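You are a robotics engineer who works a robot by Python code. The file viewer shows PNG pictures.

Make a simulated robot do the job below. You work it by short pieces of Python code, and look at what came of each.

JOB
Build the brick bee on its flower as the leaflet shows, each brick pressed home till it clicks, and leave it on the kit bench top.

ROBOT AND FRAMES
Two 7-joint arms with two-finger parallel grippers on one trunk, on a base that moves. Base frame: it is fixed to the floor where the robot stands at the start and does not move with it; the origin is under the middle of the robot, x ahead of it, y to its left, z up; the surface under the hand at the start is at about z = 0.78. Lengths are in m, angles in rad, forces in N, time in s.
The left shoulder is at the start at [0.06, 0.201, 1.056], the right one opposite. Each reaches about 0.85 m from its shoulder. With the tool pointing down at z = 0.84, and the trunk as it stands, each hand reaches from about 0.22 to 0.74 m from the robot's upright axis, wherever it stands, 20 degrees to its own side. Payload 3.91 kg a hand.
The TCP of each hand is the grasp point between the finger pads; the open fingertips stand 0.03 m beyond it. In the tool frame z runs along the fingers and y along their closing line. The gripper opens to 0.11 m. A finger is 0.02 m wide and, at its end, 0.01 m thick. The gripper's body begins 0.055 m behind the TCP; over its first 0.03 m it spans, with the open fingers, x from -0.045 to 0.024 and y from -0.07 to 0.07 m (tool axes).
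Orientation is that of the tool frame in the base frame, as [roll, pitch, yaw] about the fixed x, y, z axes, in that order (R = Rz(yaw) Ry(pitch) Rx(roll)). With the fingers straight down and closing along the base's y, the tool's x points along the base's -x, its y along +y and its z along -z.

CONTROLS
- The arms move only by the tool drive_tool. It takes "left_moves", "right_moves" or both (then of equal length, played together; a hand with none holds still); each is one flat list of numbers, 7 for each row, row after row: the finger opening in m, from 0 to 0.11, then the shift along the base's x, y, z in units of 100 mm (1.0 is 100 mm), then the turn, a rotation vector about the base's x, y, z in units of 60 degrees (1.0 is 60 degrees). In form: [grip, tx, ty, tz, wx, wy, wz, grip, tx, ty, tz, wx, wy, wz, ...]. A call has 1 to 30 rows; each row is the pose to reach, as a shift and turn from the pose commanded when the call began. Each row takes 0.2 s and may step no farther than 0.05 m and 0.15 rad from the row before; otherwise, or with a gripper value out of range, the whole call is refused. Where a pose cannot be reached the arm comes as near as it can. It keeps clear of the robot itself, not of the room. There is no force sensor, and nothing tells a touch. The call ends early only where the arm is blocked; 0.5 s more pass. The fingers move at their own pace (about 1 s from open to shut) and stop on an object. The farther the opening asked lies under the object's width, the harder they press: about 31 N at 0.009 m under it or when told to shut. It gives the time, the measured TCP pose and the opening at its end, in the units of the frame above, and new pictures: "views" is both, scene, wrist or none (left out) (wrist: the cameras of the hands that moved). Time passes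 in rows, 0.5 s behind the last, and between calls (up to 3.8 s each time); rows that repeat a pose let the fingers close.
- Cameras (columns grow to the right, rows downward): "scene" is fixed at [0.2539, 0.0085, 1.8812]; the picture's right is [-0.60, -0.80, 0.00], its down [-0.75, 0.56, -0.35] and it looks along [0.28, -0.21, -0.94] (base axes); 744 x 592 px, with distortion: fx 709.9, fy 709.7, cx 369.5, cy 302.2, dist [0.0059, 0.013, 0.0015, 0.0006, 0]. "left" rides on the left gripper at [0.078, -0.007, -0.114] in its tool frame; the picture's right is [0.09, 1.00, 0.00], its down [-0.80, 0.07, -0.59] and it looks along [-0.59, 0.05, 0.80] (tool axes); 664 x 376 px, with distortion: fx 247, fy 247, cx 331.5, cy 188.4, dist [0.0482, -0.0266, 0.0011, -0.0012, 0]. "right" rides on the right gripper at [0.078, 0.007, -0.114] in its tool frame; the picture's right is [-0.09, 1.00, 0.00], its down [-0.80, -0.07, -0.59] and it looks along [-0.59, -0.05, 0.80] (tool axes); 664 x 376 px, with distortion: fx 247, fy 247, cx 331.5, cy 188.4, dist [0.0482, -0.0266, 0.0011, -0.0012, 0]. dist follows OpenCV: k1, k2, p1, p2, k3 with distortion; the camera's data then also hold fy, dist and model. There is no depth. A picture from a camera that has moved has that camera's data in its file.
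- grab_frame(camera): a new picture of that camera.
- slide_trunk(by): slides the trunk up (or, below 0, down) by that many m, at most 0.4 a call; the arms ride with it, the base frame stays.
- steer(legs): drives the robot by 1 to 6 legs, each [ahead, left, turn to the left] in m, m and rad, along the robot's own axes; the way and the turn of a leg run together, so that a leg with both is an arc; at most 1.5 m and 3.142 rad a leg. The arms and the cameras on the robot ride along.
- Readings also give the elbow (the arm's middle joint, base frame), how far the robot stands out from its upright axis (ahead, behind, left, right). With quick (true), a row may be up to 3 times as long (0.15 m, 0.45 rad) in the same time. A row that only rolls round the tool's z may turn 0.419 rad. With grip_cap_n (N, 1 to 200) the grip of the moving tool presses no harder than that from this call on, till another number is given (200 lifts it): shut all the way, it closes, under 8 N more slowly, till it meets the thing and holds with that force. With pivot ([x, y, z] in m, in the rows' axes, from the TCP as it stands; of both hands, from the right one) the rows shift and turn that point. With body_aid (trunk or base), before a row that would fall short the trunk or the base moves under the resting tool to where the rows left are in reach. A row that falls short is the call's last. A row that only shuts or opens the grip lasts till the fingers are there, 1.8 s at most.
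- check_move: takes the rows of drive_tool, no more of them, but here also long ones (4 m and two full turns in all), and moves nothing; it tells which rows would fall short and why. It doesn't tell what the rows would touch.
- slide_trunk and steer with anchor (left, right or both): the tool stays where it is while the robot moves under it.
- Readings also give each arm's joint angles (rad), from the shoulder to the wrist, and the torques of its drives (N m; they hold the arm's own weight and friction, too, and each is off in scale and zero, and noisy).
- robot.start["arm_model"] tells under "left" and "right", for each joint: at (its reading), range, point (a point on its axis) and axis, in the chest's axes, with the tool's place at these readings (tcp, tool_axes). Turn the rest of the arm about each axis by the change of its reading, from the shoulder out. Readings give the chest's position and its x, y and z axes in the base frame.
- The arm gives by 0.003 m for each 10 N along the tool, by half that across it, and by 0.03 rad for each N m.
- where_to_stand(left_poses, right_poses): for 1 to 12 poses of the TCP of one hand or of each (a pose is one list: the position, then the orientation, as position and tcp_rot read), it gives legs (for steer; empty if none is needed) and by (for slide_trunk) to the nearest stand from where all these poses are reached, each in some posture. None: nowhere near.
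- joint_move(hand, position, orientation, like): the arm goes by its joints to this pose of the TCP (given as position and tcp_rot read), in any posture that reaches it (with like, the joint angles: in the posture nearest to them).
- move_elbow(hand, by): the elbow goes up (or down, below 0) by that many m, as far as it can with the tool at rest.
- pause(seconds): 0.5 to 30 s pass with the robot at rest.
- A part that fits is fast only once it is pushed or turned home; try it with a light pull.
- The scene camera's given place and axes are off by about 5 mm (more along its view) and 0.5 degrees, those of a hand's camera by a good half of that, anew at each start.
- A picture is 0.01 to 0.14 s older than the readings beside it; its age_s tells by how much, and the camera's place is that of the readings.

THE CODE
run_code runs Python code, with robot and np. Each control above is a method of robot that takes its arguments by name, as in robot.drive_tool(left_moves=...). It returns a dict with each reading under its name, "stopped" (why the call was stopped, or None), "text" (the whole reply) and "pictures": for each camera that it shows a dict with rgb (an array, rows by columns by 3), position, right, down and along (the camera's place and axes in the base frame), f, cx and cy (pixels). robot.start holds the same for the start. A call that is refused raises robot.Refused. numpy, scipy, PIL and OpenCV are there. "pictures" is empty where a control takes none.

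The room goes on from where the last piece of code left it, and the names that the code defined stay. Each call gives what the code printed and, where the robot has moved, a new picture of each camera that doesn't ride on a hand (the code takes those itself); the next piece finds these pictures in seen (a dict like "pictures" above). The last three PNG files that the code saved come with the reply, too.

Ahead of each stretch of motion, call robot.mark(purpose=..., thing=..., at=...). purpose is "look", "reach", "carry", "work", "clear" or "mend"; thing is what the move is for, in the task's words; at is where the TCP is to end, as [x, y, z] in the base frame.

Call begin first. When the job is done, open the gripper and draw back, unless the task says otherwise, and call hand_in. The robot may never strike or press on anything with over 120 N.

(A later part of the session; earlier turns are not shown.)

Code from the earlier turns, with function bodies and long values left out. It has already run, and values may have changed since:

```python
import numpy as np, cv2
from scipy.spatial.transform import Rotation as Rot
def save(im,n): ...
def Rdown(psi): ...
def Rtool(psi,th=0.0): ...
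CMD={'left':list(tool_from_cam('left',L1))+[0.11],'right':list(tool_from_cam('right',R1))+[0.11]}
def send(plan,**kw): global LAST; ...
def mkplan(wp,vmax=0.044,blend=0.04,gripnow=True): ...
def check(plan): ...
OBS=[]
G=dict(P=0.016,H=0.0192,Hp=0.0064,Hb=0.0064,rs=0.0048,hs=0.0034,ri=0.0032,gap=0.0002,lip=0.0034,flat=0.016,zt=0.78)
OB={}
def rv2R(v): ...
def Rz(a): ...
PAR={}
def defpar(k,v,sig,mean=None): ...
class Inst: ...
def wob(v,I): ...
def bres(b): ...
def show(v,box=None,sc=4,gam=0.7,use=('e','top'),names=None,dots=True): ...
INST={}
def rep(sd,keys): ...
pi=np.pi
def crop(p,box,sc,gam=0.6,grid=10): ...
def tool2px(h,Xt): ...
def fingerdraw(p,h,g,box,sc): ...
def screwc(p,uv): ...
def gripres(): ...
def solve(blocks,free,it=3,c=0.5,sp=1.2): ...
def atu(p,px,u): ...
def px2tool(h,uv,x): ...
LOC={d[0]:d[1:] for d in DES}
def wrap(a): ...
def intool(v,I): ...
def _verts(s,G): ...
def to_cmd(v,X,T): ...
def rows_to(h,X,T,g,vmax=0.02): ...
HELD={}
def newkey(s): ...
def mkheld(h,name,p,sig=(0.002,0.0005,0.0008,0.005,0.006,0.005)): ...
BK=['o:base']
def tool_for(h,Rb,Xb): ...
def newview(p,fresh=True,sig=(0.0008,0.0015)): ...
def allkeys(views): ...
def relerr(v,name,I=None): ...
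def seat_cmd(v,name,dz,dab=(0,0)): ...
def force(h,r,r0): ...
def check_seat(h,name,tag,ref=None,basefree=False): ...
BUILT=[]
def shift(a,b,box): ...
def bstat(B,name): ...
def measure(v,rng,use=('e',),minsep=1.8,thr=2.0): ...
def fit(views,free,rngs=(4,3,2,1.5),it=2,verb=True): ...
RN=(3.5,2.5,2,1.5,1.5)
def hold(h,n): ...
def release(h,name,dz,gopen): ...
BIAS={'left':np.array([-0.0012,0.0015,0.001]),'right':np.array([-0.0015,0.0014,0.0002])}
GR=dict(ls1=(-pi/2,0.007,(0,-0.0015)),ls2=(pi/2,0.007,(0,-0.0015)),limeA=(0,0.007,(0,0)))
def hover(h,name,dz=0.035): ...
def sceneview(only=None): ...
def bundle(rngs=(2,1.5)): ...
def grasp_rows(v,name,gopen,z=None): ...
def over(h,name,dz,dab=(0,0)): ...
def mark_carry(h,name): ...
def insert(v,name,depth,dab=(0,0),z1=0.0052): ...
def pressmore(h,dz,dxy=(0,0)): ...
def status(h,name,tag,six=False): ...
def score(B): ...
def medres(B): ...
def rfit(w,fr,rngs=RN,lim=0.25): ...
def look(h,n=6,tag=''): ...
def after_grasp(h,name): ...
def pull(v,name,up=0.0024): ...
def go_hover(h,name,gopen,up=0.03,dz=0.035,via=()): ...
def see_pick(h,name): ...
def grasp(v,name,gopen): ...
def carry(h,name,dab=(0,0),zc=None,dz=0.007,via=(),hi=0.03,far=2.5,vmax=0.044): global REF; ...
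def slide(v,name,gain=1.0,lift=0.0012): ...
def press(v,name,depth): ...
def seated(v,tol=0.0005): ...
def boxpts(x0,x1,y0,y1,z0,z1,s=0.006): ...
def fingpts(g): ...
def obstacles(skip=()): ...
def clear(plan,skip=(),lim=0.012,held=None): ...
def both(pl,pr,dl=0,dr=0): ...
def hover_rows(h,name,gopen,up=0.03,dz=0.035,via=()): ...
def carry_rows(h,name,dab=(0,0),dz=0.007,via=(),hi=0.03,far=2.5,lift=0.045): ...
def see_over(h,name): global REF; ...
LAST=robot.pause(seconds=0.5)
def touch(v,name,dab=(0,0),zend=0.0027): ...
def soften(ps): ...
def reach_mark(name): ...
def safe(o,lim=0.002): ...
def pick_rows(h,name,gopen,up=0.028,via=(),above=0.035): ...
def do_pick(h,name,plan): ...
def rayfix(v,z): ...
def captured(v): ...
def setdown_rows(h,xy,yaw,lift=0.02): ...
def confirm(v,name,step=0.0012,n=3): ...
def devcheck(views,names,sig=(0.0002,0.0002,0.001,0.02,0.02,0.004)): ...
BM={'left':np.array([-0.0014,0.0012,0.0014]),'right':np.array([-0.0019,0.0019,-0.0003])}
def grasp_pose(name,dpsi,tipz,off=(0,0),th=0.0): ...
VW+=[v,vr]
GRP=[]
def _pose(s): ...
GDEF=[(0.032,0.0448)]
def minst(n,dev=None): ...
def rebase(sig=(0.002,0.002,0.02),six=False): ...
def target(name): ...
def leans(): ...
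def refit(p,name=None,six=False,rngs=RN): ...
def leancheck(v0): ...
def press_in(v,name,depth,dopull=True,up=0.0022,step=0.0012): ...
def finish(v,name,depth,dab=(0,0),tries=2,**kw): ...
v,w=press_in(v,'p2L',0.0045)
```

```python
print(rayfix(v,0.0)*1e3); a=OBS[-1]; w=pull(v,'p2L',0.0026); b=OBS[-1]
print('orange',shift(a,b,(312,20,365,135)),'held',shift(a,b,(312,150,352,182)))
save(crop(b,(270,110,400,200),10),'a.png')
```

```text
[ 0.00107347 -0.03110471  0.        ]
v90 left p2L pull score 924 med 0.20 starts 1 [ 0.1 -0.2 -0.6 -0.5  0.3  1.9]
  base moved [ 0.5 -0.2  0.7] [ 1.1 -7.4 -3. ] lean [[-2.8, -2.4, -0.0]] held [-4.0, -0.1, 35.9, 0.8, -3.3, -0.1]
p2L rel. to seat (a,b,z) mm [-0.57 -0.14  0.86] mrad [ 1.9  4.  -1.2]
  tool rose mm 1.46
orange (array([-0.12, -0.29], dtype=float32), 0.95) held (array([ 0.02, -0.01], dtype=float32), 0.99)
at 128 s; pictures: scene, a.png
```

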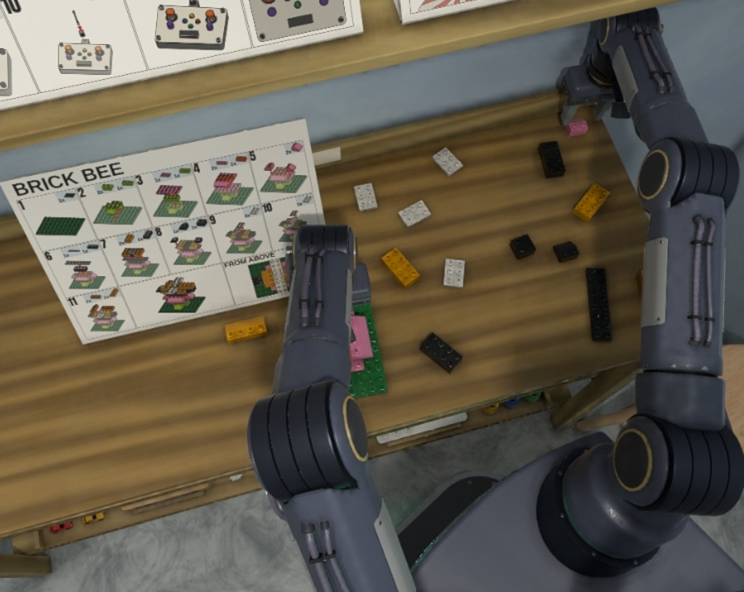

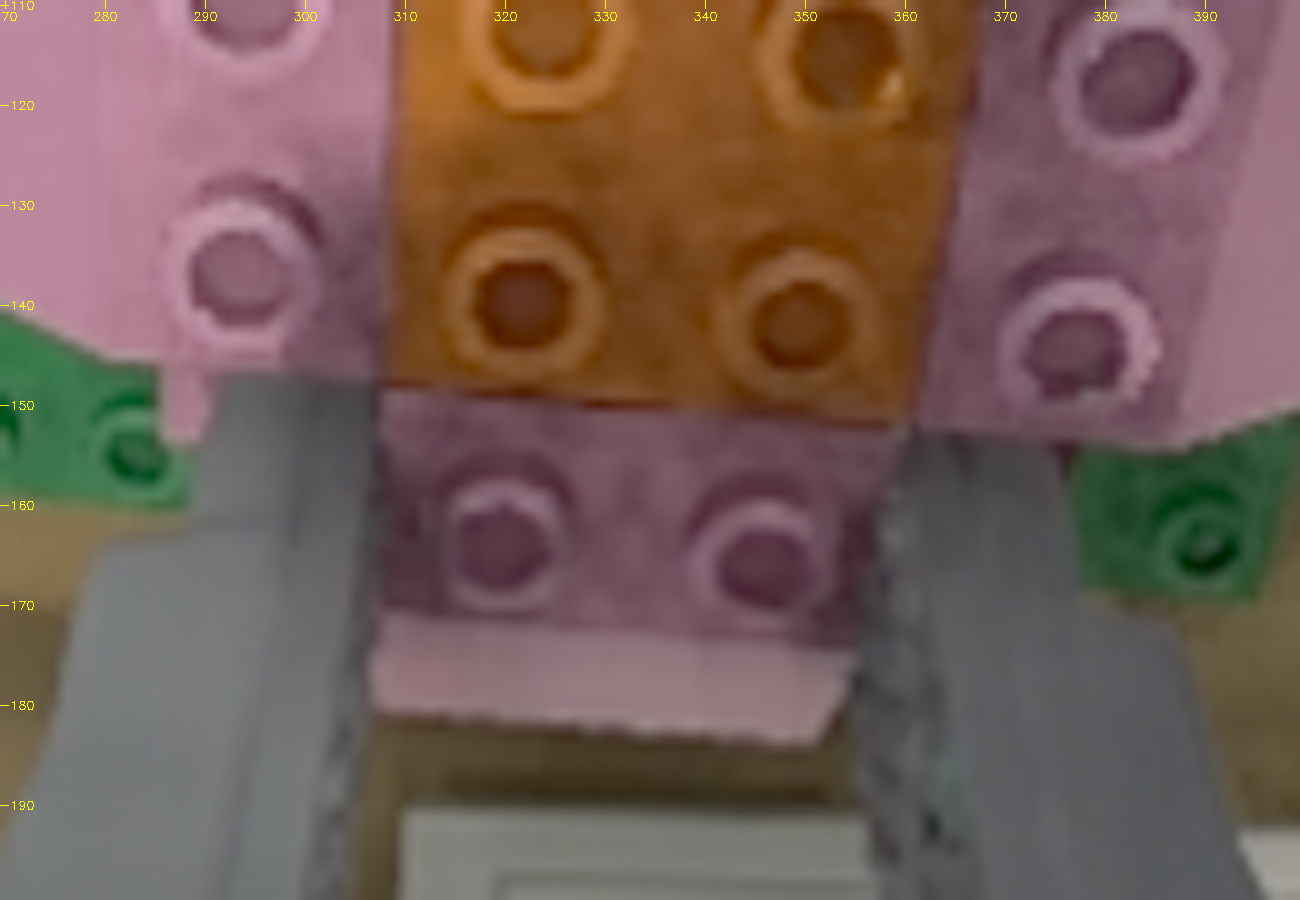

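```python
release('left','p2L',0.003,0.044)
vr=see_pick('right','p2R'); reach_mark('p2R'); vr=grasp(vr,'p2R',0.044); assert 0.028<LAST['right_gripper_width']<0.033
BIAS['right']=BM['right'].copy()
def path_rows(h,wps,vmax=0.044,blend=0.02): return mkplan({h:wps},vmax,blend)[h]
X0,T0,g=CMD['right']; X2,T2=over('right','p2R',0.007,(-0.0024,0)); X1,T1=over('right','p2R',0.038,(-0.006,0))
pr=soften(path_rows('right',[(X0+[-0.006,0.003,0.045],Rz(0.12)@T0,0),(np.array([0.575,-0.56,0.895]),Rtool(0.62,0.05),0),(np.array([0.52,-0.33,0.91]),Rtool(1.75,0.05),0),(X1,T1,0),(X2,T2,0)],vmax=0.0485))
XL0,TL0,gl=CMD['left']; REST=np.array([0.60,0.07,0.93])
pl=path_rows('left',[(XL0+[0,0,0.045],TL0,gl),(REST,TL0,gl)])
plan=both(pl,pr); o=clear(plan); c=check(plan); print(len(pl),len(pr)); save(show(vr,(200,40,470,230),3.3),'a.png')
```

```text
v91 right p2R hover score 207 med 0.20 starts 1 [ 0.5  0.5 -0.6  0.   0.1 -0. ]
   p2R moved [-0.  -0.1  0.2] to go [  0.4  -0.1 -29.9] [0.2 1.8 1. ]
v92 right p2R held score 70 med 0.22 starts 1 [ 0.3 -0.3 -0.2 -0.1  0.  -0.2]
  g 0.0307 held [-3.4, -0.15, 38.51, 0.43, 48.07, -0.44] true-cmd [-1.48  0.83  1.45]
  near: {'l:fing-limeA': '11.6@1/29', 'l:fing-pinkP': '5.1@1/29', 'l:fing-orange': '5.5@2/29', 'l:fing-p4L': '1.6@2/29', 'l:fing-p4R': '1.7@2/29', 'l:fing-p2L': '5.5@2/29', 'r:fing-bench': '9.9@1/29', 'r:held-bench': '2.1@1/29', 'r:held-orange': '2.8@29/29', 'r:held-p4L': '2.8@29/29', 'r:held-p4R': '2.8@29/29', 'r:fing-orange': '4.2@29/29', 'r:fing-p4L': '4.2@29/29', 'r:fing-p4R': '4.2@29/29', 'r:held-pinkP': '3.2@29/29', 'r:held-limeA': '9.4@29/29', 'r:fing-pinkP': '11.0@29/29'}
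  hands gap 0.121
every row is in reach
10 29
at 131 s; pictures: scene, a.png
```

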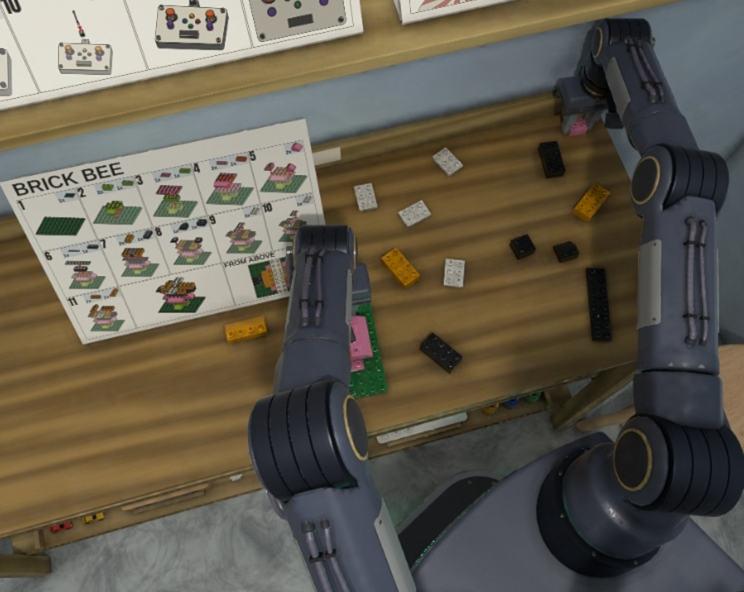

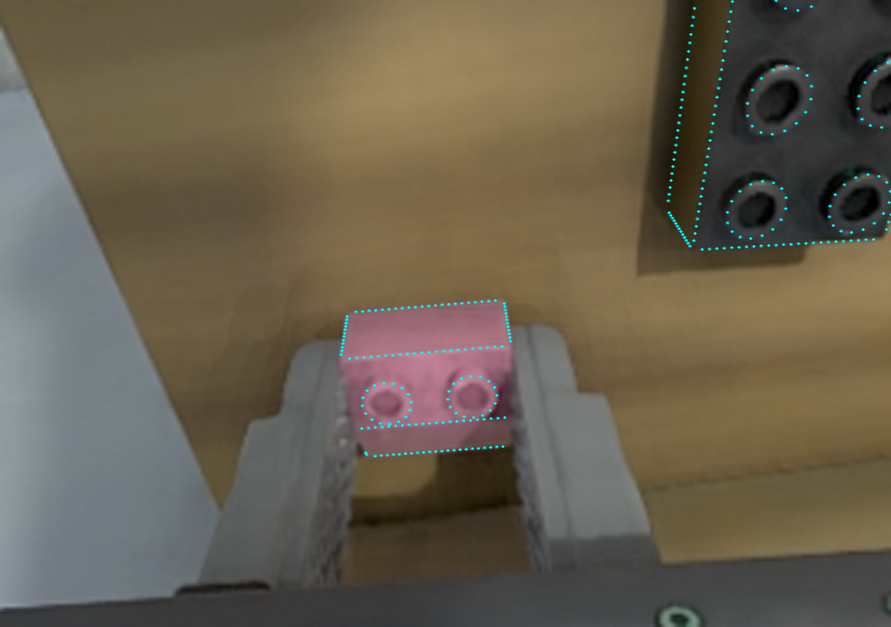

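```python
Rm=Rz(PAR[BK[0]][2]); pl=path_rows('left',[(XL0+Rm@[0.005,0,0.045],TL0,gl),(REST,TL0,gl)])
plan=both(pl,pr); mark_carry('right','p2R'); send(plan); v=see_over('right','p2R'); save(show(v,(130,0,530,230),3.5),'b.png')
```

```text
v93 right p2R over score 618 med 0.21 starts 1 [ 0.1  0.2 -0.5  0.1  0.1 -0.6]
  base moved [-0.   0.2  1.1] [] lean [[-8.2, -0.9, 0.1]] held [-3.5, -0.1, 38.5, 0.5, 47.7, -0.5]
p2R rel. to seat (a,b,z) mm [-1.13 -0.83  7.01] mrad [11.3  1.4 -1.2]
  true-cmd [-1.07  0.53 -0.19]
at 138 s; pictures: scene, b.png
```

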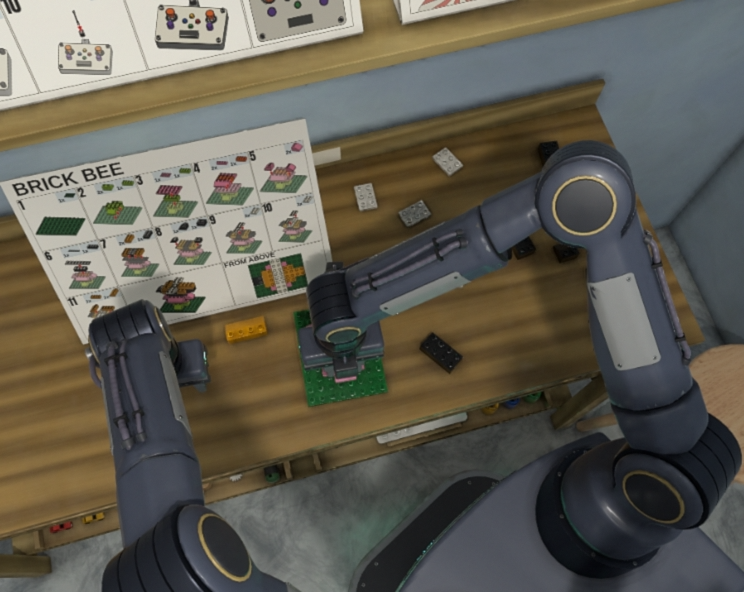

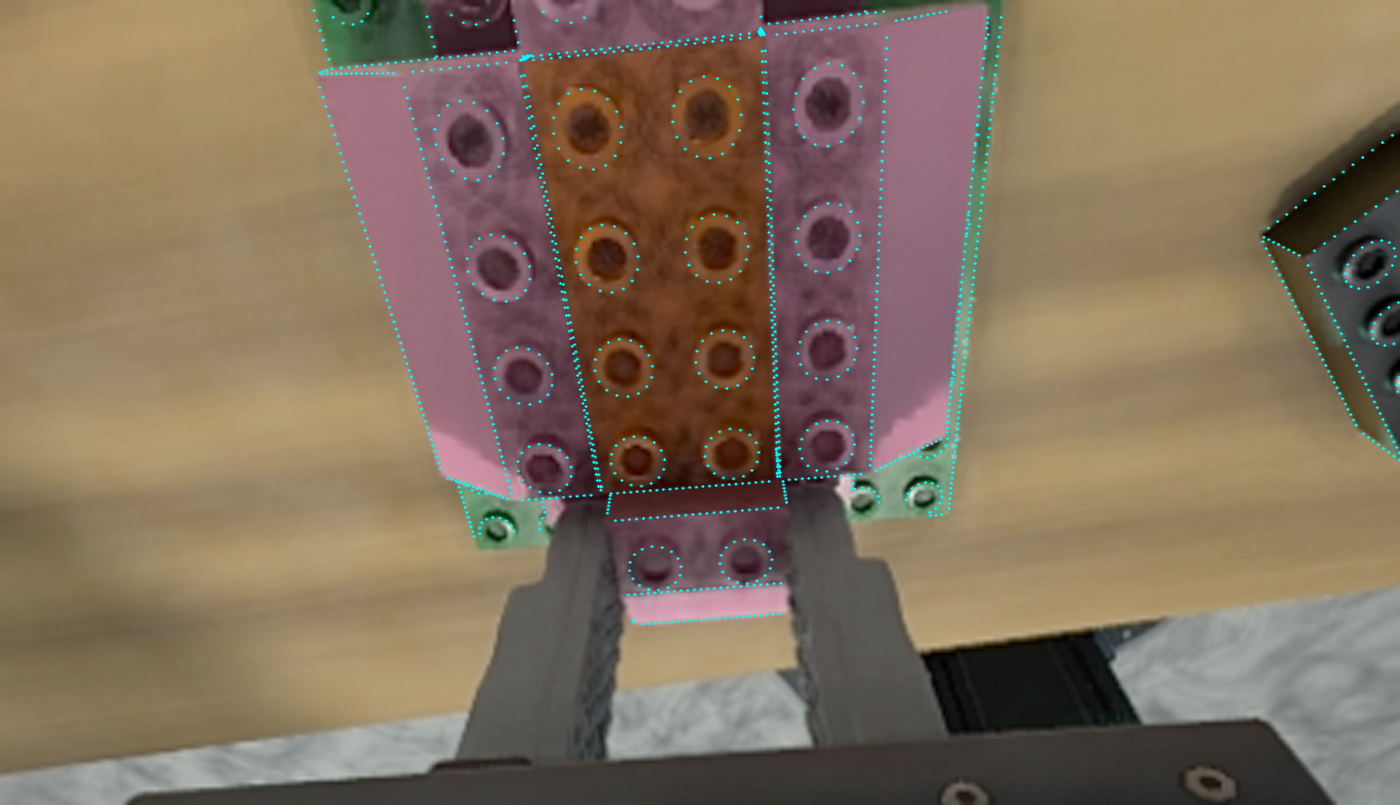

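```python
def press_in(v,name,depth,dopull=True,up=0.0022,step=0.0012):
    z0=v['err'][0][2]; v=press(v,name,depth); tr=z0-v['err'][0][2]; print('  travel %.2f'%(tr*1e3)); ok=True
    if 0.001<tr<0.0035:
        v,ok=confirm(v,name,step); tr=z0-v['err'][0][2]; print('  travel %.2f'%(tr*1e3),ok)
    rf=rayfix(v,0.0); print('  lateral if seated',(rf[:2]*1e3).round(2))
    if not(ok and tr>0.0027 and np.hypot(*rf[:2])<0.0004): print('NOT SEATED'); return v,None
    return v,(pull(v,name,up) if dopull else None)
VW.append(v); v,w=finish(v,'p2R',0.005,(0.0001,0))
```

```text
v94 right p2R touch score 546 med 0.22 starts 1 [ 0.8 -0.4 -0.7 -0.4  0.2 -0.5]
  base moved [-0.  -0.2 -0.1] [] lean [[-4.2, 0.2, 0.1]] held [-3.5, -0.2, 38.5, 0.6, 48.1, -0.7]
p2R rel. to seat (a,b,z) mm [-0.3  -0.08  3.36] mrad [-10.3  -2.9  -0.8]
over-command mm [ 0.5 -1.3  0.8] F [ 0.4  0.5 -1.4]
  lateral if captured [-0.1  -0.09]
v95 right p2R pressed score 541 med 0.23 starts 1 [ 0.4  0.3  0.1 -0.2  0.4 -0.7]
  base moved [0.1 0.1 0.2] [] lean [[-5.1, -1.5, 0.1]] held [-3.5, -0.2, 38.4, 0.7, 48.6, -0.8]
p2R rel. to seat (a,b,z) mm [-0.36 -0.02 -0.41] mrad [-7.3 -5.  -1.8]
over-command mm [ 0.3 -1.2  4.7] F [-0.9 -1.9 11. ]
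  travel 3.77
  lateral if seated [-0.08 -0.04]
v96 right p2R pull score 548 med 0.21 starts 1 [ 0.5  0.6 -0.2  0.1  0.   0.9]
  base moved [-0.5  0.1 -1.2] [ 1.9 -5.3 20.3] lean [[-1.3, 1.6, 0.0]] held [-3.5, -0.2, 38.5, 0.7, 48.8, -0.9]
p2R rel. to seat (a,b,z) mm [-0.35 -0.04 -0.46] mrad [ -2.  -20.9   0.1]
  tool rose mm 2.66
at 141 s; pictures: scene
```

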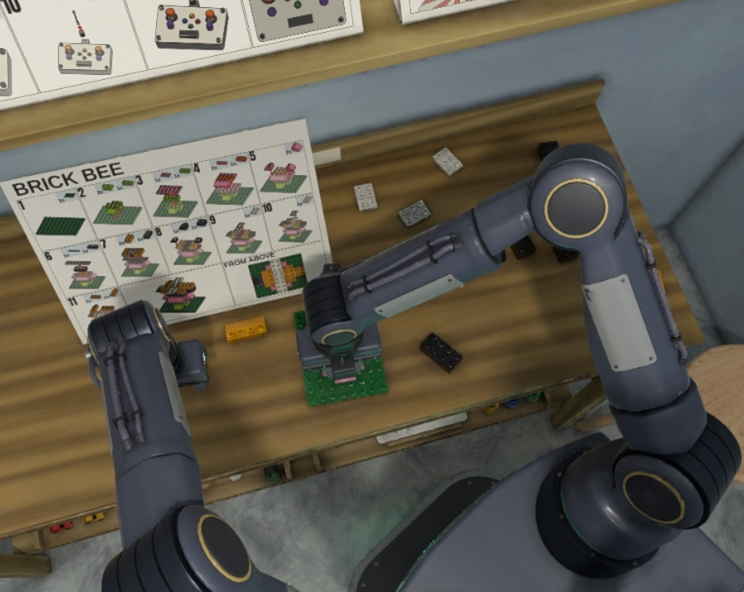

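```python
v=press(w,'p2R',0.005); print(rayfix(v,0)*1e3)
a=[o for o in OBS if o['tag']=='p2R pressed'][0]; b=OBS[-1]; print('orange',shift(a,b,(300,20,352,135)),'held',shift(a,b,(310,150,352,182)))
```

```text
v97 right p2R pressed score 533 med 0.23 starts 1 [ 0.  -0.5 -1.4 -0.2  0.2  1. ]
  base moved [ 0.4  0.2 -0.6] [] lean [[-4.1, 0.2, 0.1]] held [-3.5, -0.2, 38.4, 0.8, 48.9, -1.0]
p2R rel. to seat (a,b,z) mm [-0.36 -0.03 -0.38] mrad [-8.  -5.3  0.1]
over-command mm [ 0.3 -0.9  4.8] F [-1.6 -1.1  9.6]
[-0.10424168 -0.04290885  0.        ]
orange (array([ 0.14, -0.05], dtype=float32), 0.94) held (array([-0.02,  0.  ], dtype=float32), 1.0)
at 142 s; pictures: scene
```

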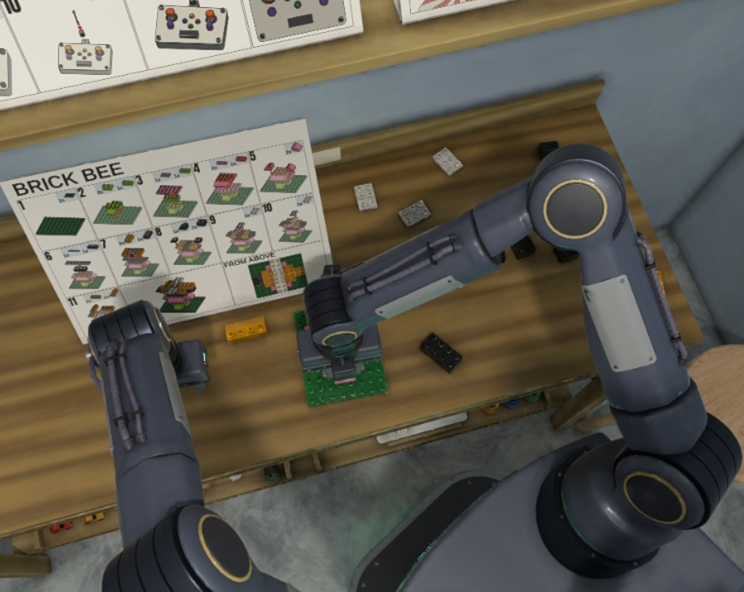

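```python
VW.append(v); release('right','p2R',-0.0042,0.044)
GR.update(blkA=(0,0.007,(0,0)),blkP=(0,0.0003,(0,0)))
BIAS['right']=np.array([-0.0012,0.0008,0.0003]); X0,T0,g=CMD['right']; X,T=hover('right','blkA',0.0); Rm=Rz(PAR[BK[0]][2])
pr=path_rows('right',[(X0+Rm@[-0.005,0,0.045],T0,g),(np.array([0.52,-0.34,0.905]),Rdown(1.65),0.048),(np.array([0.575,-0.55,0.885]),Rdown(0.5),0.048),(X+[0,0,0.04],T,0.048),(X,T,0.048)],vmax=0.0485)
pr=pr[:-1]+[(X+[0,0,0.001],T,0.048),(X,T,0.048)]; plan={'right':pr}; print(len(pr)); o=clear(plan); c=check(plan)
if safe(o,0.003) and 'every row' in c['text']:
    vr=do_pick('right','blkA',plan); assert 0.028<LAST['right_gripper_width']<0.033
    BIAS['right']=BM['right'].copy()
    plan={'right':soften(carry_rows('right','blkA',hi=0.025,lift=0.055,via=[((0.555,-0.30),0.7)]))}; o=clear(plan)
    save(show(vr,(200,40,470,230),3.3,gam=0.5),'a.png')
```

```text
28
  near: {'r:fing-pinkP': '6.9@1/28', 'r:fing-orange': '5.5@2/28', 'r:fing-p4L': '2.1@1/28', 'r:fing-p4R': '2.2@1/28', 'r:fing-p2R': '5.5@2/28', 'r:fing-blkA': '8.2@25/28', 'r:fing-bench': '7.0@28/28'}
  hands gap 0.119
right hand would fall short: row 25, 26, 27, 28 (row 25: joint 7 at its end (1 is at the shoulder); short by 0.008 m and 2.897 rad; another posture of the arm reaches the last pose; with body_aid the robot looks for a place from which the rows are in reach)
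at 143 s; pictures: scene
```

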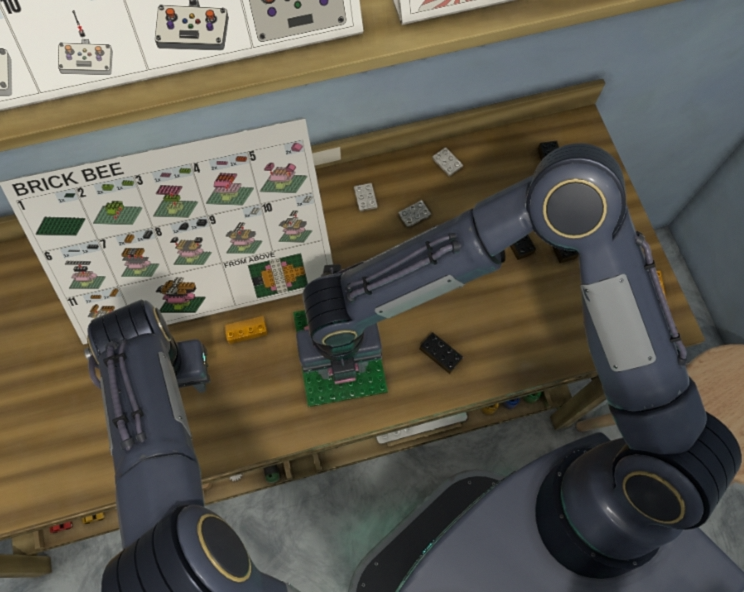

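```python
def mkrows(h,poses):
    X0,T0,_=CMD[h]; out=[]; prev=np.zeros(3)
    for X,T,g in poses:
        rv=Rot.from_matrix(T@T0.T).as_rotvec(); n=np.linalg.norm(rv)
        if n>1:
            alt=rv*(1-2*pi/n)
            if np.linalg.norm(alt-prev)<np.linalg.norm(rv-prev): rv=alt
        prev=rv; out+=[float(np.clip(g,0,0.11))]+list((X-X0)*10)+list(rv/(np.pi/3))
    return [float(a) for a in out]
c=check(plan)
if 'every row' in c['text']:
    vr=do_pick('right','blkA',plan); assert 0.028<LAST['right_gripper_width']<0.033
    BIAS['right']=BM['right'].copy()
    plan={'right':soften(carry_rows('right','blkA',hi=0.025,lift=0.055,via=[((0.555,-0.30),0.7)]))}; o=clear(plan)
    save(show(vr,(200,40,470,230),3.3,gam=0.5),'a.png')
```

```text
every row is in reach
v98 right blkA held score 263 med 0.17 starts 1 [-0.5 -0.3 -0.9 -0.3  0.3  0.8]
  g 0.031 held [-0.66, -0.22, 36.72, 0.19, 6.37, -0.37] true-cmd [-2.27  1.74 -0.13]
  near: {'r:fing-bench': '10.0@1/20', 'r:held-bench': '3.1@1/20', 'r:held-orange': '3.2@20/20', 'r:held-p4L': '3.2@20/20', 'r:held-p4R': '3.2@20/20', 'r:held-p2L': '3.2@20/20', 'r:held-p2R': '3.2@20/20', 'r:fing-orange': '9.8@20/20', 'r:fing-p4L': '9.8@20/20', 'r:fing-p4R': '9.8@20/20'}
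  hands gap 0.120
at 150 s; pictures: scene, a.png
```

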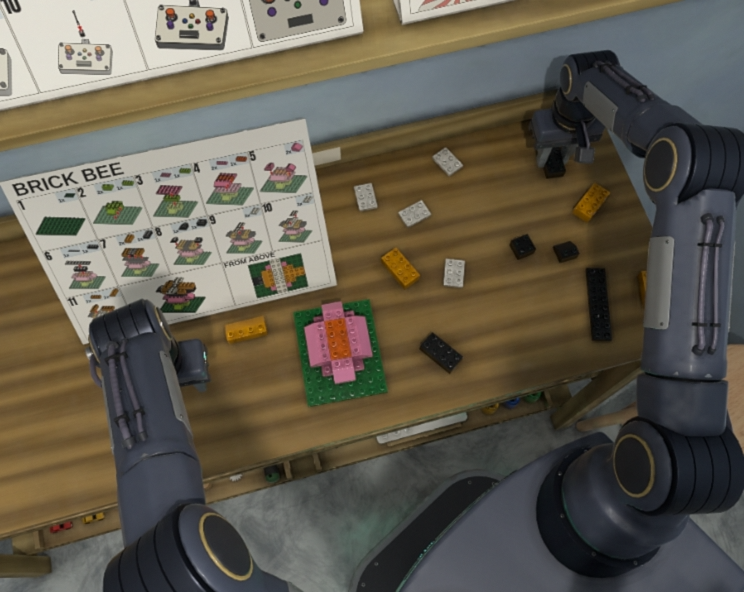

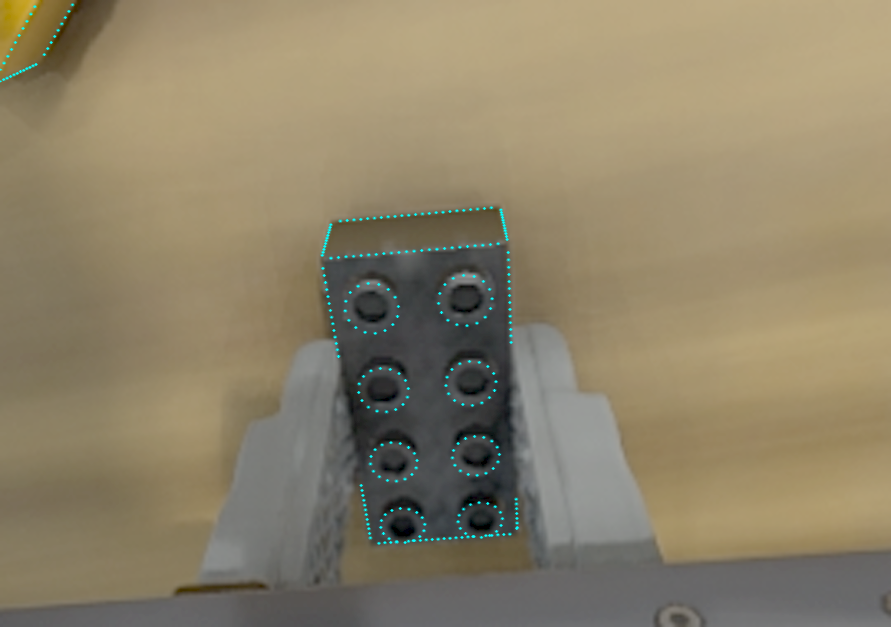

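```python
mark_carry('right','blkA'); send(plan); v=see_over('right','blkA'); save(show(v,(130,0,530,230),3.5),'b.png')
devcheck([v,VW[-1]],['p2L','p2R'])
```

```text
v99 right blkA over score 1136 med 0.20 starts 1 [ 0.4  0.6  0.1  0.1 -0.5 -0.1]
  base moved [ 0.  -0.1 -0.5] [] lean [[-13.7, 1.8, 0.0]] held [-0.7, -0.2, 36.5, 0.4, 3.6, -1.2]
blkA rel. to seat (a,b,z) mm [-0.43 -0.69  7.66] mrad [12.8 -7.3  5.4]
  true-cmd [-2.48  1.57  0.08]
   p2L [-0.03  0.01  0.29 -0.62 -4.37 -0.05] +- [ 0.87 12.75 10.89]
   p2R [  0.07   0.17   0.31 -18.91   6.52  -0.24] +- [ 0.69 10.31 12.02]
   med 0.213
at 155 s; pictures: scene, b.png
```

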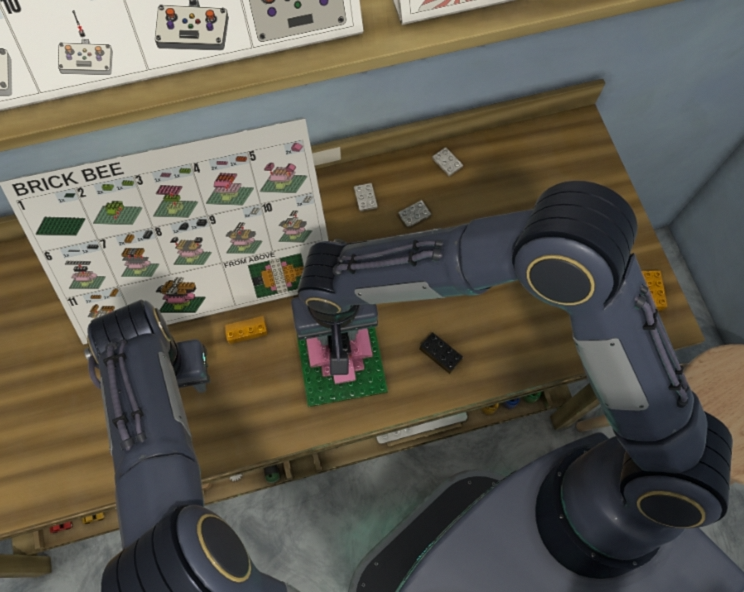

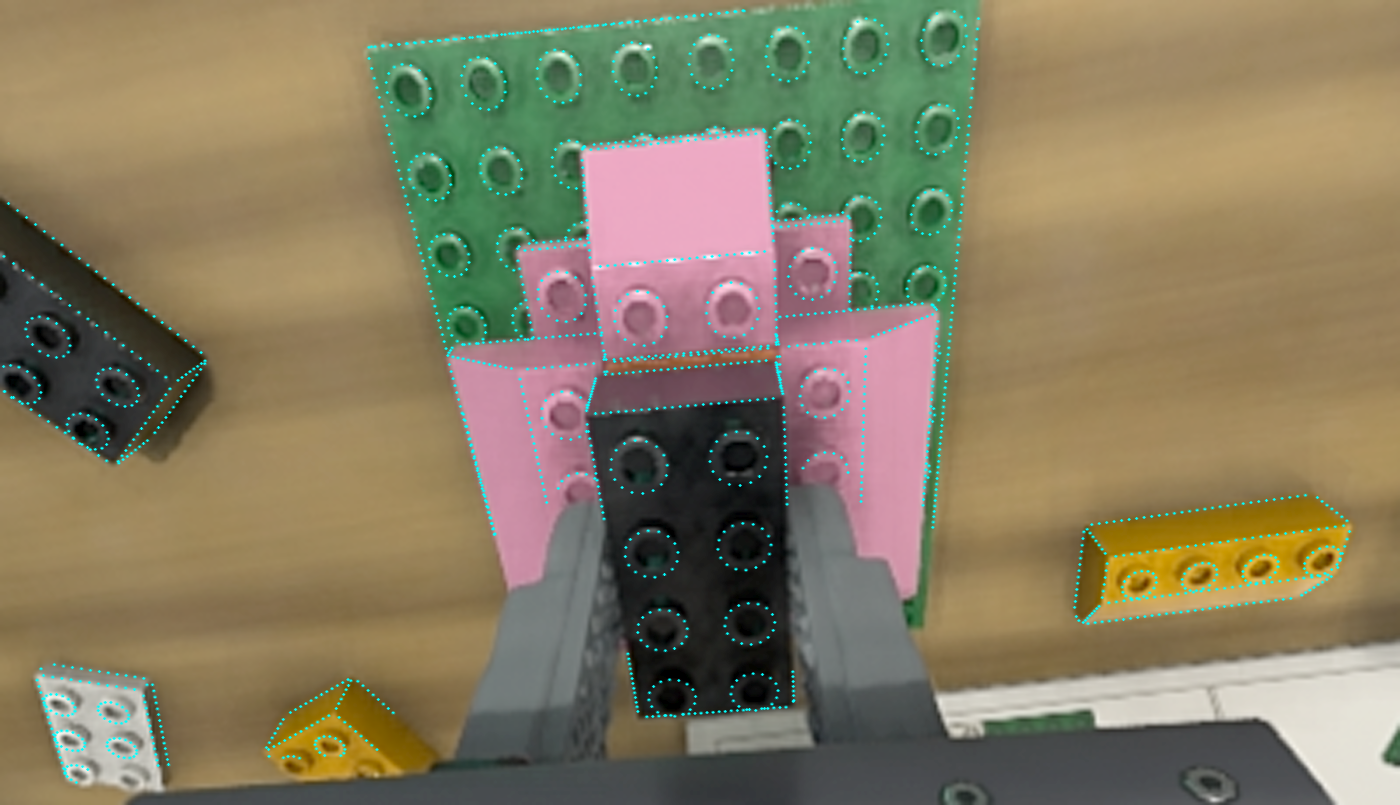

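```python
def target(name):
    R,X=minst(name).pose(); return Rz(PAR[BK[0]][2]+LOC[name][4]),X
VW.append(v); v,w=finish(v,'blkA',0.012,dopull=False)
```

```text
v100 right blkA touch score 1122 med 0.21 starts 1 [ 0.4 -0.1 -0.1 -0.7 -0.3  0.2]
  base moved [-0.   0.5 -0.5] [] lean [[-13.5, 1.2, 0.1]] held [-0.6, -0.2, 36.4, 0.7, 4.5, -1.7]
blkA rel. to seat (a,b,z) mm [ 0.58 -0.01  2.88] mrad [-2.8  1.6  0.9]
over-command mm [ 0.  -0.   0.5] F [ 0.3 -0.3 -1.1]
  lateral if captured [0.11 0.03]
v101 right blkA pressed score 1134 med 0.20 starts 1 [ 0.6 -0.4 -1.1 -0.  -0.3 -0.7]
  base moved [-0.   0.1  0.2] [] lean [[-13.0, -0.2, 0.1]] held [-0.6, -0.2, 36.3, 0.9, 5.4, -2.0]
blkA rel. to seat (a,b,z) mm [ 0.63  0.01 -0.52] mrad [-3.7  1.1  1.5]
over-command mm [-0.1  0.1 11.8] F [-4.1 -4.3 26.1]
  travel 3.40
v102 right blkA confirm score 1141 med 0.21 starts 1 [ 0.7 -0.4 -1.1 -0.2 -0.3 -0.7]
  base moved [-0. -0.  0.] [] lean [[-12.7, -0.3, 0.1]] held [-0.6, -0.2, 36.3, 1.2, 5.5, -2.2]
blkA rel. to seat (a,b,z) mm [ 0.61  0.02 -0.49] mrad [-3.9  0.9  1.8]
over-command mm [-0.1  0.1 13. ] F [-4.5 -4.2 32.1]
  travel 3.37 True
  lateral if seated [0.32 0.04]
at 159 s; pictures: scene
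```

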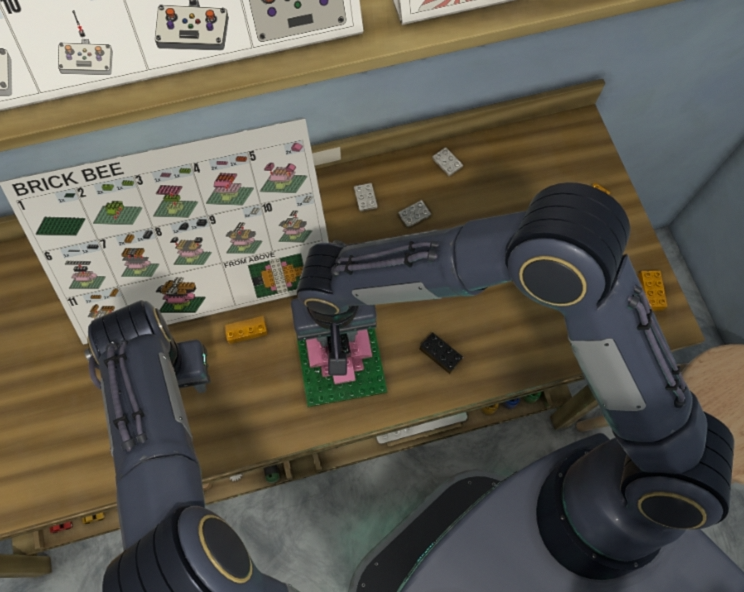

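```python
VW.append(v); a=OBS[-1]; w=pull(v,'blkA',0.002); b=OBS[-1]
print('petal',shift(a,b,(303,45,345,100)),'base',shift(a,b,(250,15,400,38)),'held',shift(a,b,(303,118,352,200)))
```

```text
v103 right blkA pull score 1140 med 0.21 starts 1 [ 0.3 -1.  -0.5  0.5 -0.4 -2.1]
  base moved [ 0.5 -0.  -0.1] [ 2.  -0.9  4.7] lean [[-5.6, -1.6, 0.1]] held [-0.6, -0.2, 36.3, 1.4, 6.0, -2.2]
blkA rel. to seat (a,b,z) mm [ 0.58  0.02 -0.45] mrad [-3.5  3.8  2. ]
  tool rose mm 2.02
petal (array([-0.01, -0.01], dtype=float32), 1.0) base (array([0.06, 0.  ], dtype=float32), 0.98) held (array([ 0.02, -0.01], dtype=float32), 0.99)
at 160 s; pictures: scene
```

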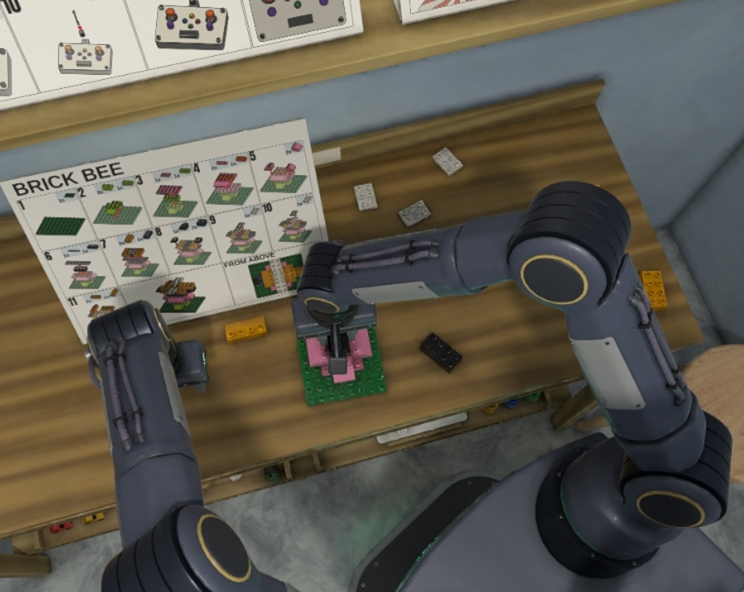

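```python
def _pose(s):
    q=PAR[s.key]
    if s.mode=='held': return rv2R(q[3:])@s.R0,q[:3]
    R=Rz(q[2]); X=np.array([q[0],q[1],G['zt']])
    if len(q)==6: X[2]+=q[3]; R=rv2R([q[4],q[5],0])@R
    if s.mode=='model':
        a,b,nH,nP,yw=s.loc; l=np.array([a*G['P'],b*G['P'],0.0064+nH*G['H']+nP*G['Hp']]); Rl=Rz(yw); z0=l[2]
        if s.dev: d=PAR[s.dev]; l=l+d[:3]; Rl=rv2R(d[3:])@Rl
        for k,zp,zf in reversed(getattr(s,'grp',())):
            if z0>=zf-1e-4:
                d=PAR[k]; d=np.r_[d,0,0,0] if len(d)==3 else d
                Q=rv2R([d[0],d[1],d[5]]); pv=np.array([0,0,zp]); l=pv+Q@(l-pv)+[d[3],d[4],d[2]]; Rl=Q@Rl
        X=X+R@l; R=R@Rl
    return R,X
Inst.pose=_pose
GDEF=[(0.032,0.0448),(0.08,0.0704)]; GMEAN=[np.array([0,0,0,0,0.0003,0]),np.zeros(6)]
def rebase(sig=(0.002,0.002,0.02),six=False):
    k=newkey('base'); q=PAR[BK[0]][:3]
    if six: defpar(k,np.r_[q,0,0,0],list(sig)+[0.002,0.02,0.02])
    else: defpar(k,q,sig)
    BK[0]=k; INST['base']=Inst(OB['base'],'table',k); old=list(GRP); GRP.clear()
    for i,(zp,zf) in enumerate(GDEF):
        g=newkey('lean'); defpar(g,PAR[old[i][0]] if i<len(old) and len(PAR[old[i][0]])==6 else GMEAN[i],[0.005,0.004,0.0002,0.00025,0.00025,0.004],mean=GMEAN[i]); GRP.append((g,zp,zf))
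    for n in BUILT: INST[n]=minst(n)
def target(name):
    R,X=minst(name).pose(); return Rz(np.arctan2(R[1,0],R[0,0])),X
release('right','blkA',0.0022,0.046); BIAS['right']=np.array([-0.0016,0.0012,0.0])
plan={'right':soften(hover_rows('right','blkP',0.048,up=0.035,dz=0.02,via=[(np.array([0.47,-0.30,0.905]),Rdown(-0.52))]))}; o=clear(plan); c=check(plan)
if safe(o) and 'every row' in c['text']:
    reach_mark('blkP'); send(plan); vr=see_pick('right','blkP'); save(show(vr,(0,0,664,230),2.6,gam=0.55),'a.png')
```

```text
near: {'r:fing-orange': '6.9@1/18', 'r:fing-p4L': '6.2@1/18', 'r:fing-p4R': '6.0@1/18', 'r:fing-blkA': '5.9@2/18', 'r:fing-blkP': '10.1@18/18'}
  hands gap 0.120
every row is in reach
v104 right blkP hover score 437 med 0.21 starts 1 [ 1.  -0.1 -0.2 -0.1 -0.3 -0.2]
   blkP moved [-0.1 -0.1 -0. ] to go [ -0.    1.3 -19.6] [-2.9  2.2 -4.8]
at 164 s; pictures: scene, a.png
```

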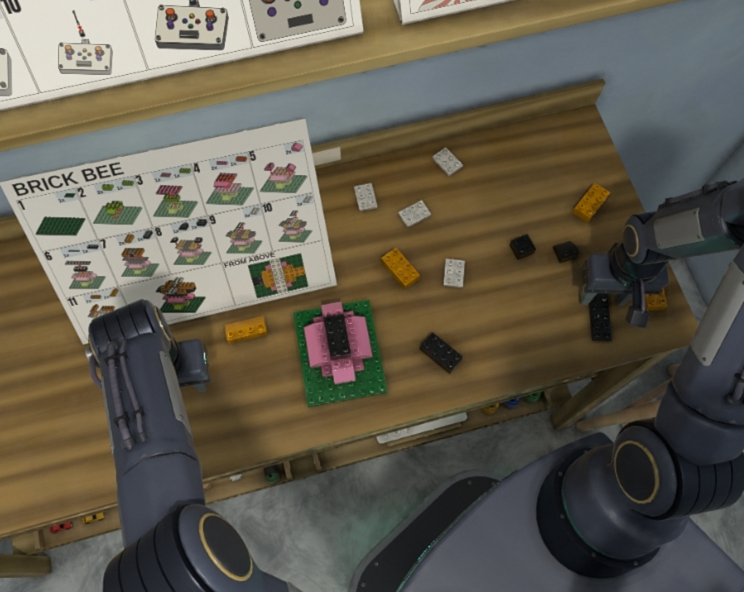

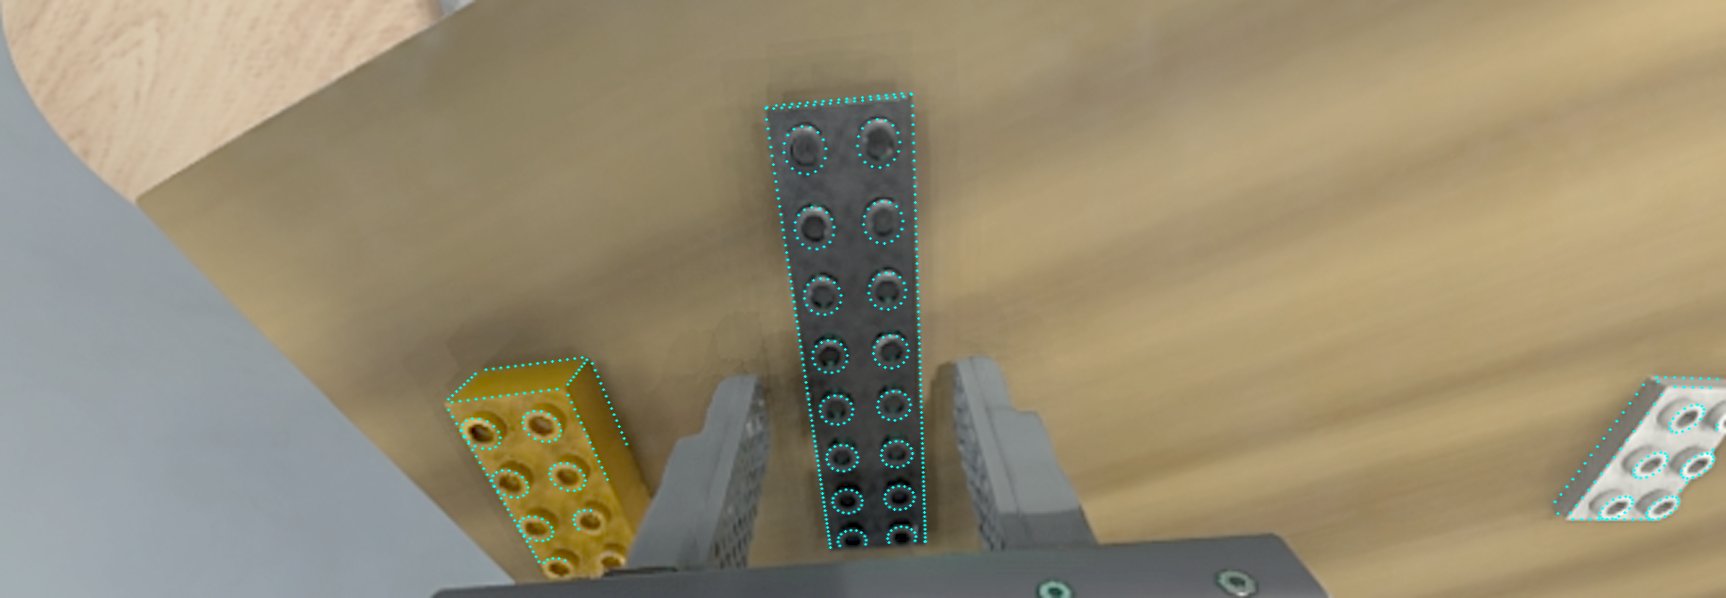

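```python
VW.append(vr); REF=LAST; vr=grasp(vr,'blkP',0.044); print(force('right',LAST,REF)[0]); assert 0.028<LAST['right_gripper_width']<0.033
BIAS['right']=BM['right'].copy()
plan={'right':soften(carry_rows('right','blkP',hi=0.022,lift=0.06,via=[((0.46,-0.33),0.6)]))}; o=clear(plan)
if safe(o):
    mark_carry('right','blkP'); send(plan); v=see_over('right','blkP'); save(show(v,(130,0,530,230),3.5,gam=0.55),'b.png')
```

```text
v105 right blkP held score 222 med 0.19 starts 1 [-0.4 -1.4  0.4 -0.3  0.4 -0.8]
  g 0.0307 held [-0.43, -0.15, 31.69, -0.12, -0.56, -0.76] true-cmd [-1.02  0.88  0.74]
[1.2 2.3 5.6]
  near: {'r:fing-bench': '4.0@1/18', 'r:held-bench': '2.3@1/18', 'r:held-blkA': '3.2@18/18', 'r:fing-blkA': '4.8@18/18'}
  hands gap 0.120
v106 right blkP over score 990 med 0.20 starts 1 [ 0.2  0.6 -0.6 -0.9 -0.2  0.3]
  base moved [-0.6 -0.  -0.1] [] lean [[-2.6, 1.0, 0.0, 0.1, 0.4, 0.7], [0.0, 0.0, 0.0, 0.0, 0.0, 0.0]] held [-0.4, -0.2, 31.8, -0.2, -1.5, -0.6]
blkP rel. to seat (a,b,z) mm [0.49 0.39 7.09] mrad [ 1.4  1.  -3.9]
  true-cmd [-1.63  2.15 -0.12]
at 170 s; pictures: scene, b.png
```

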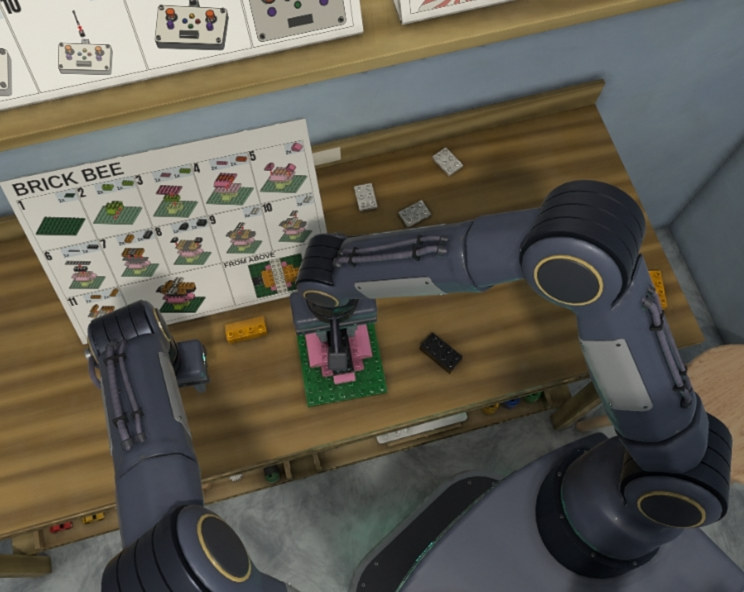

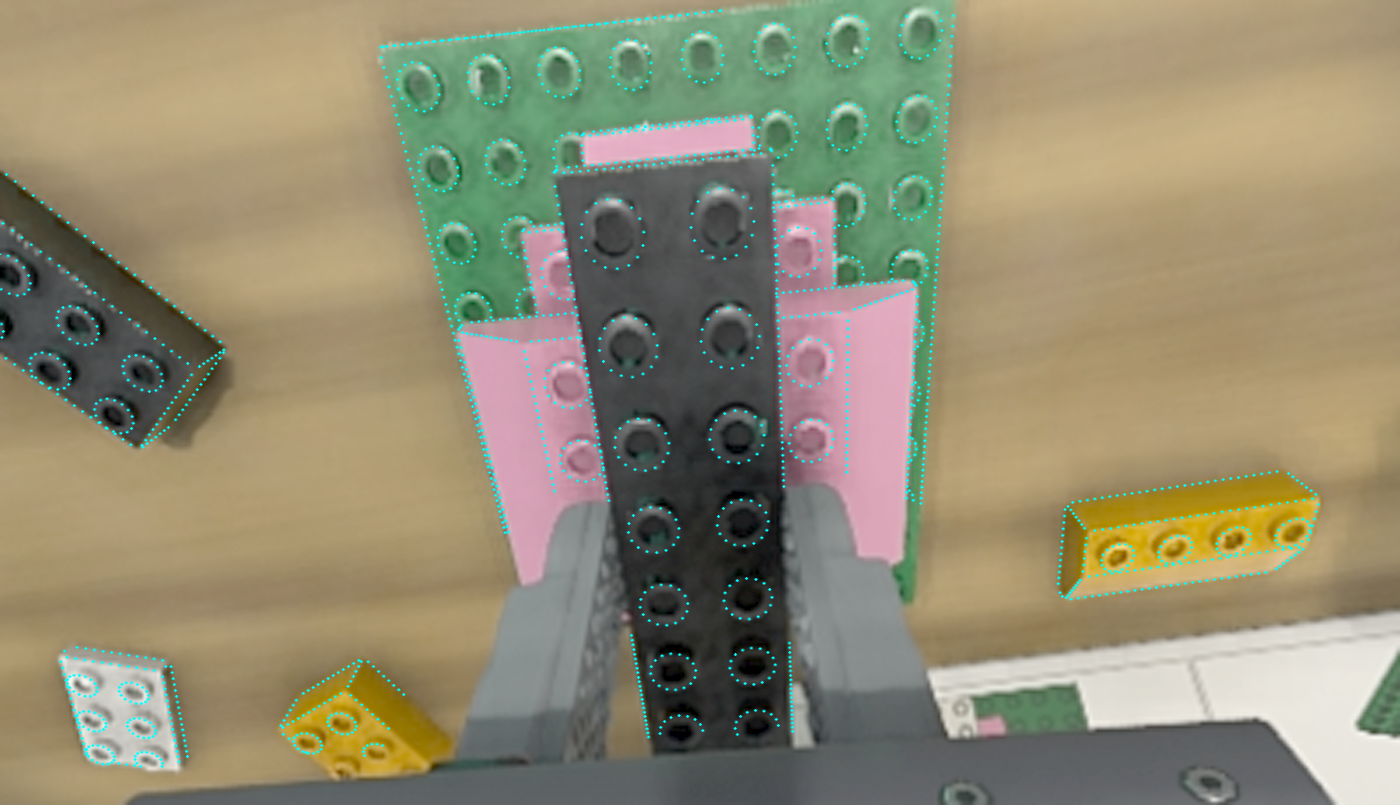

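```python
VW.append(v); v,w=finish(v,'blkP',0.012)
```

```text
v107 right blkP touch score 995 med 0.19 starts 1 [ 0.4  0.4  0.3  0.7 -0.2  1.1]
  base moved [ 0.1  0.  -0.2] [] lean [[-3.2, 0.0, 0.0, 0.0, 0.4, 1.0], [-0.4, 0.0, 0.0, -0.0, 0.1, -0.4]] held [-0.4, -0.2, 31.8, -0.3, -1.6, -0.3]
blkP rel. to seat (a,b,z) mm [ 0.71 -0.71  4.39] mrad [-1.2 -7.4  4.9]
over-command mm [ 0.5 -0.4  1.9] F [-0.1 -0.7  4.6]
  lateral if captured [ 1.13 -0.75]
v108 right blkP slide score 1010 med 0.20 starts 1 [ 0.4  0.5 -0.8  0.1 -0.1  1. ]
  base moved [-0.  -0.   0.1] [] lean [[-2.8, 0.4, 0.0, 0.0, 0.4, 0.7], [-0.2, 0.0, 0.0, -0.0, 0.1, -0.3]] held [-0.5, -0.2, 31.8, -0.4, -2.3, -0.4]
blkP rel. to seat (a,b,z) mm [-0.57 -0.41  4.37] mrad [-2.2 -7.4  5.3]
over-command mm [-0.3 -0.5  1.9] F [-0.5 -1.6  4.7]
  lateral if captured [-0.16 -0.45]
v109 right blkP slide score 1002 med 0.20 starts 1 [ 0.9  0.5  0.3 -0.7 -0.6 -1.2]
  base moved [-0.2  0.2 -1.9] [] lean [[-2.3, 0.9, 0.0, 0.1, 0.4, 1.2], [0.0, 0.0, 0.0, 0.0, 0.0, 0.0]] held [-0.5, -0.2, 31.9, -0.5, -2.6, -0.7]
blkP rel. to seat (a,b,z) mm [0.2  0.22 3.8 ] mrad [-4.9 -5.1 -1. ]
over-command mm [-0.1 -0.2  1.4] F [-0.9  0.3  2.1]
  lateral if captured [0.28 0.21]
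v110 right blkP pressed score 1056 med 0.19 starts 1 [ 0.8 -0.4  0.3 -1.2 -0.2  0.8]
  base moved [ 0.  -0.  -0.1] [] lean [[-2.9, 0.8, 0.0, 0.1, 0.4, 1.0], [0.0, 0.0, 0.0, 0.0, 0.0, 0.0]] held [-0.5, -0.2, 31.9, -0.5, -1.9, -0.5]
blkP rel. to seat (a,b,z) mm [ 0.36  0.35 -0.21] mrad [-5.5 -3.2 -1.3]
over-command mm [ 0.2 -0.2 12.1] F [-6.5 -4.2 32.4]
  travel 4.01
  lateral if seated [0.24 0.37]
NOT SEATED
at 175 s; pictures: scene
```

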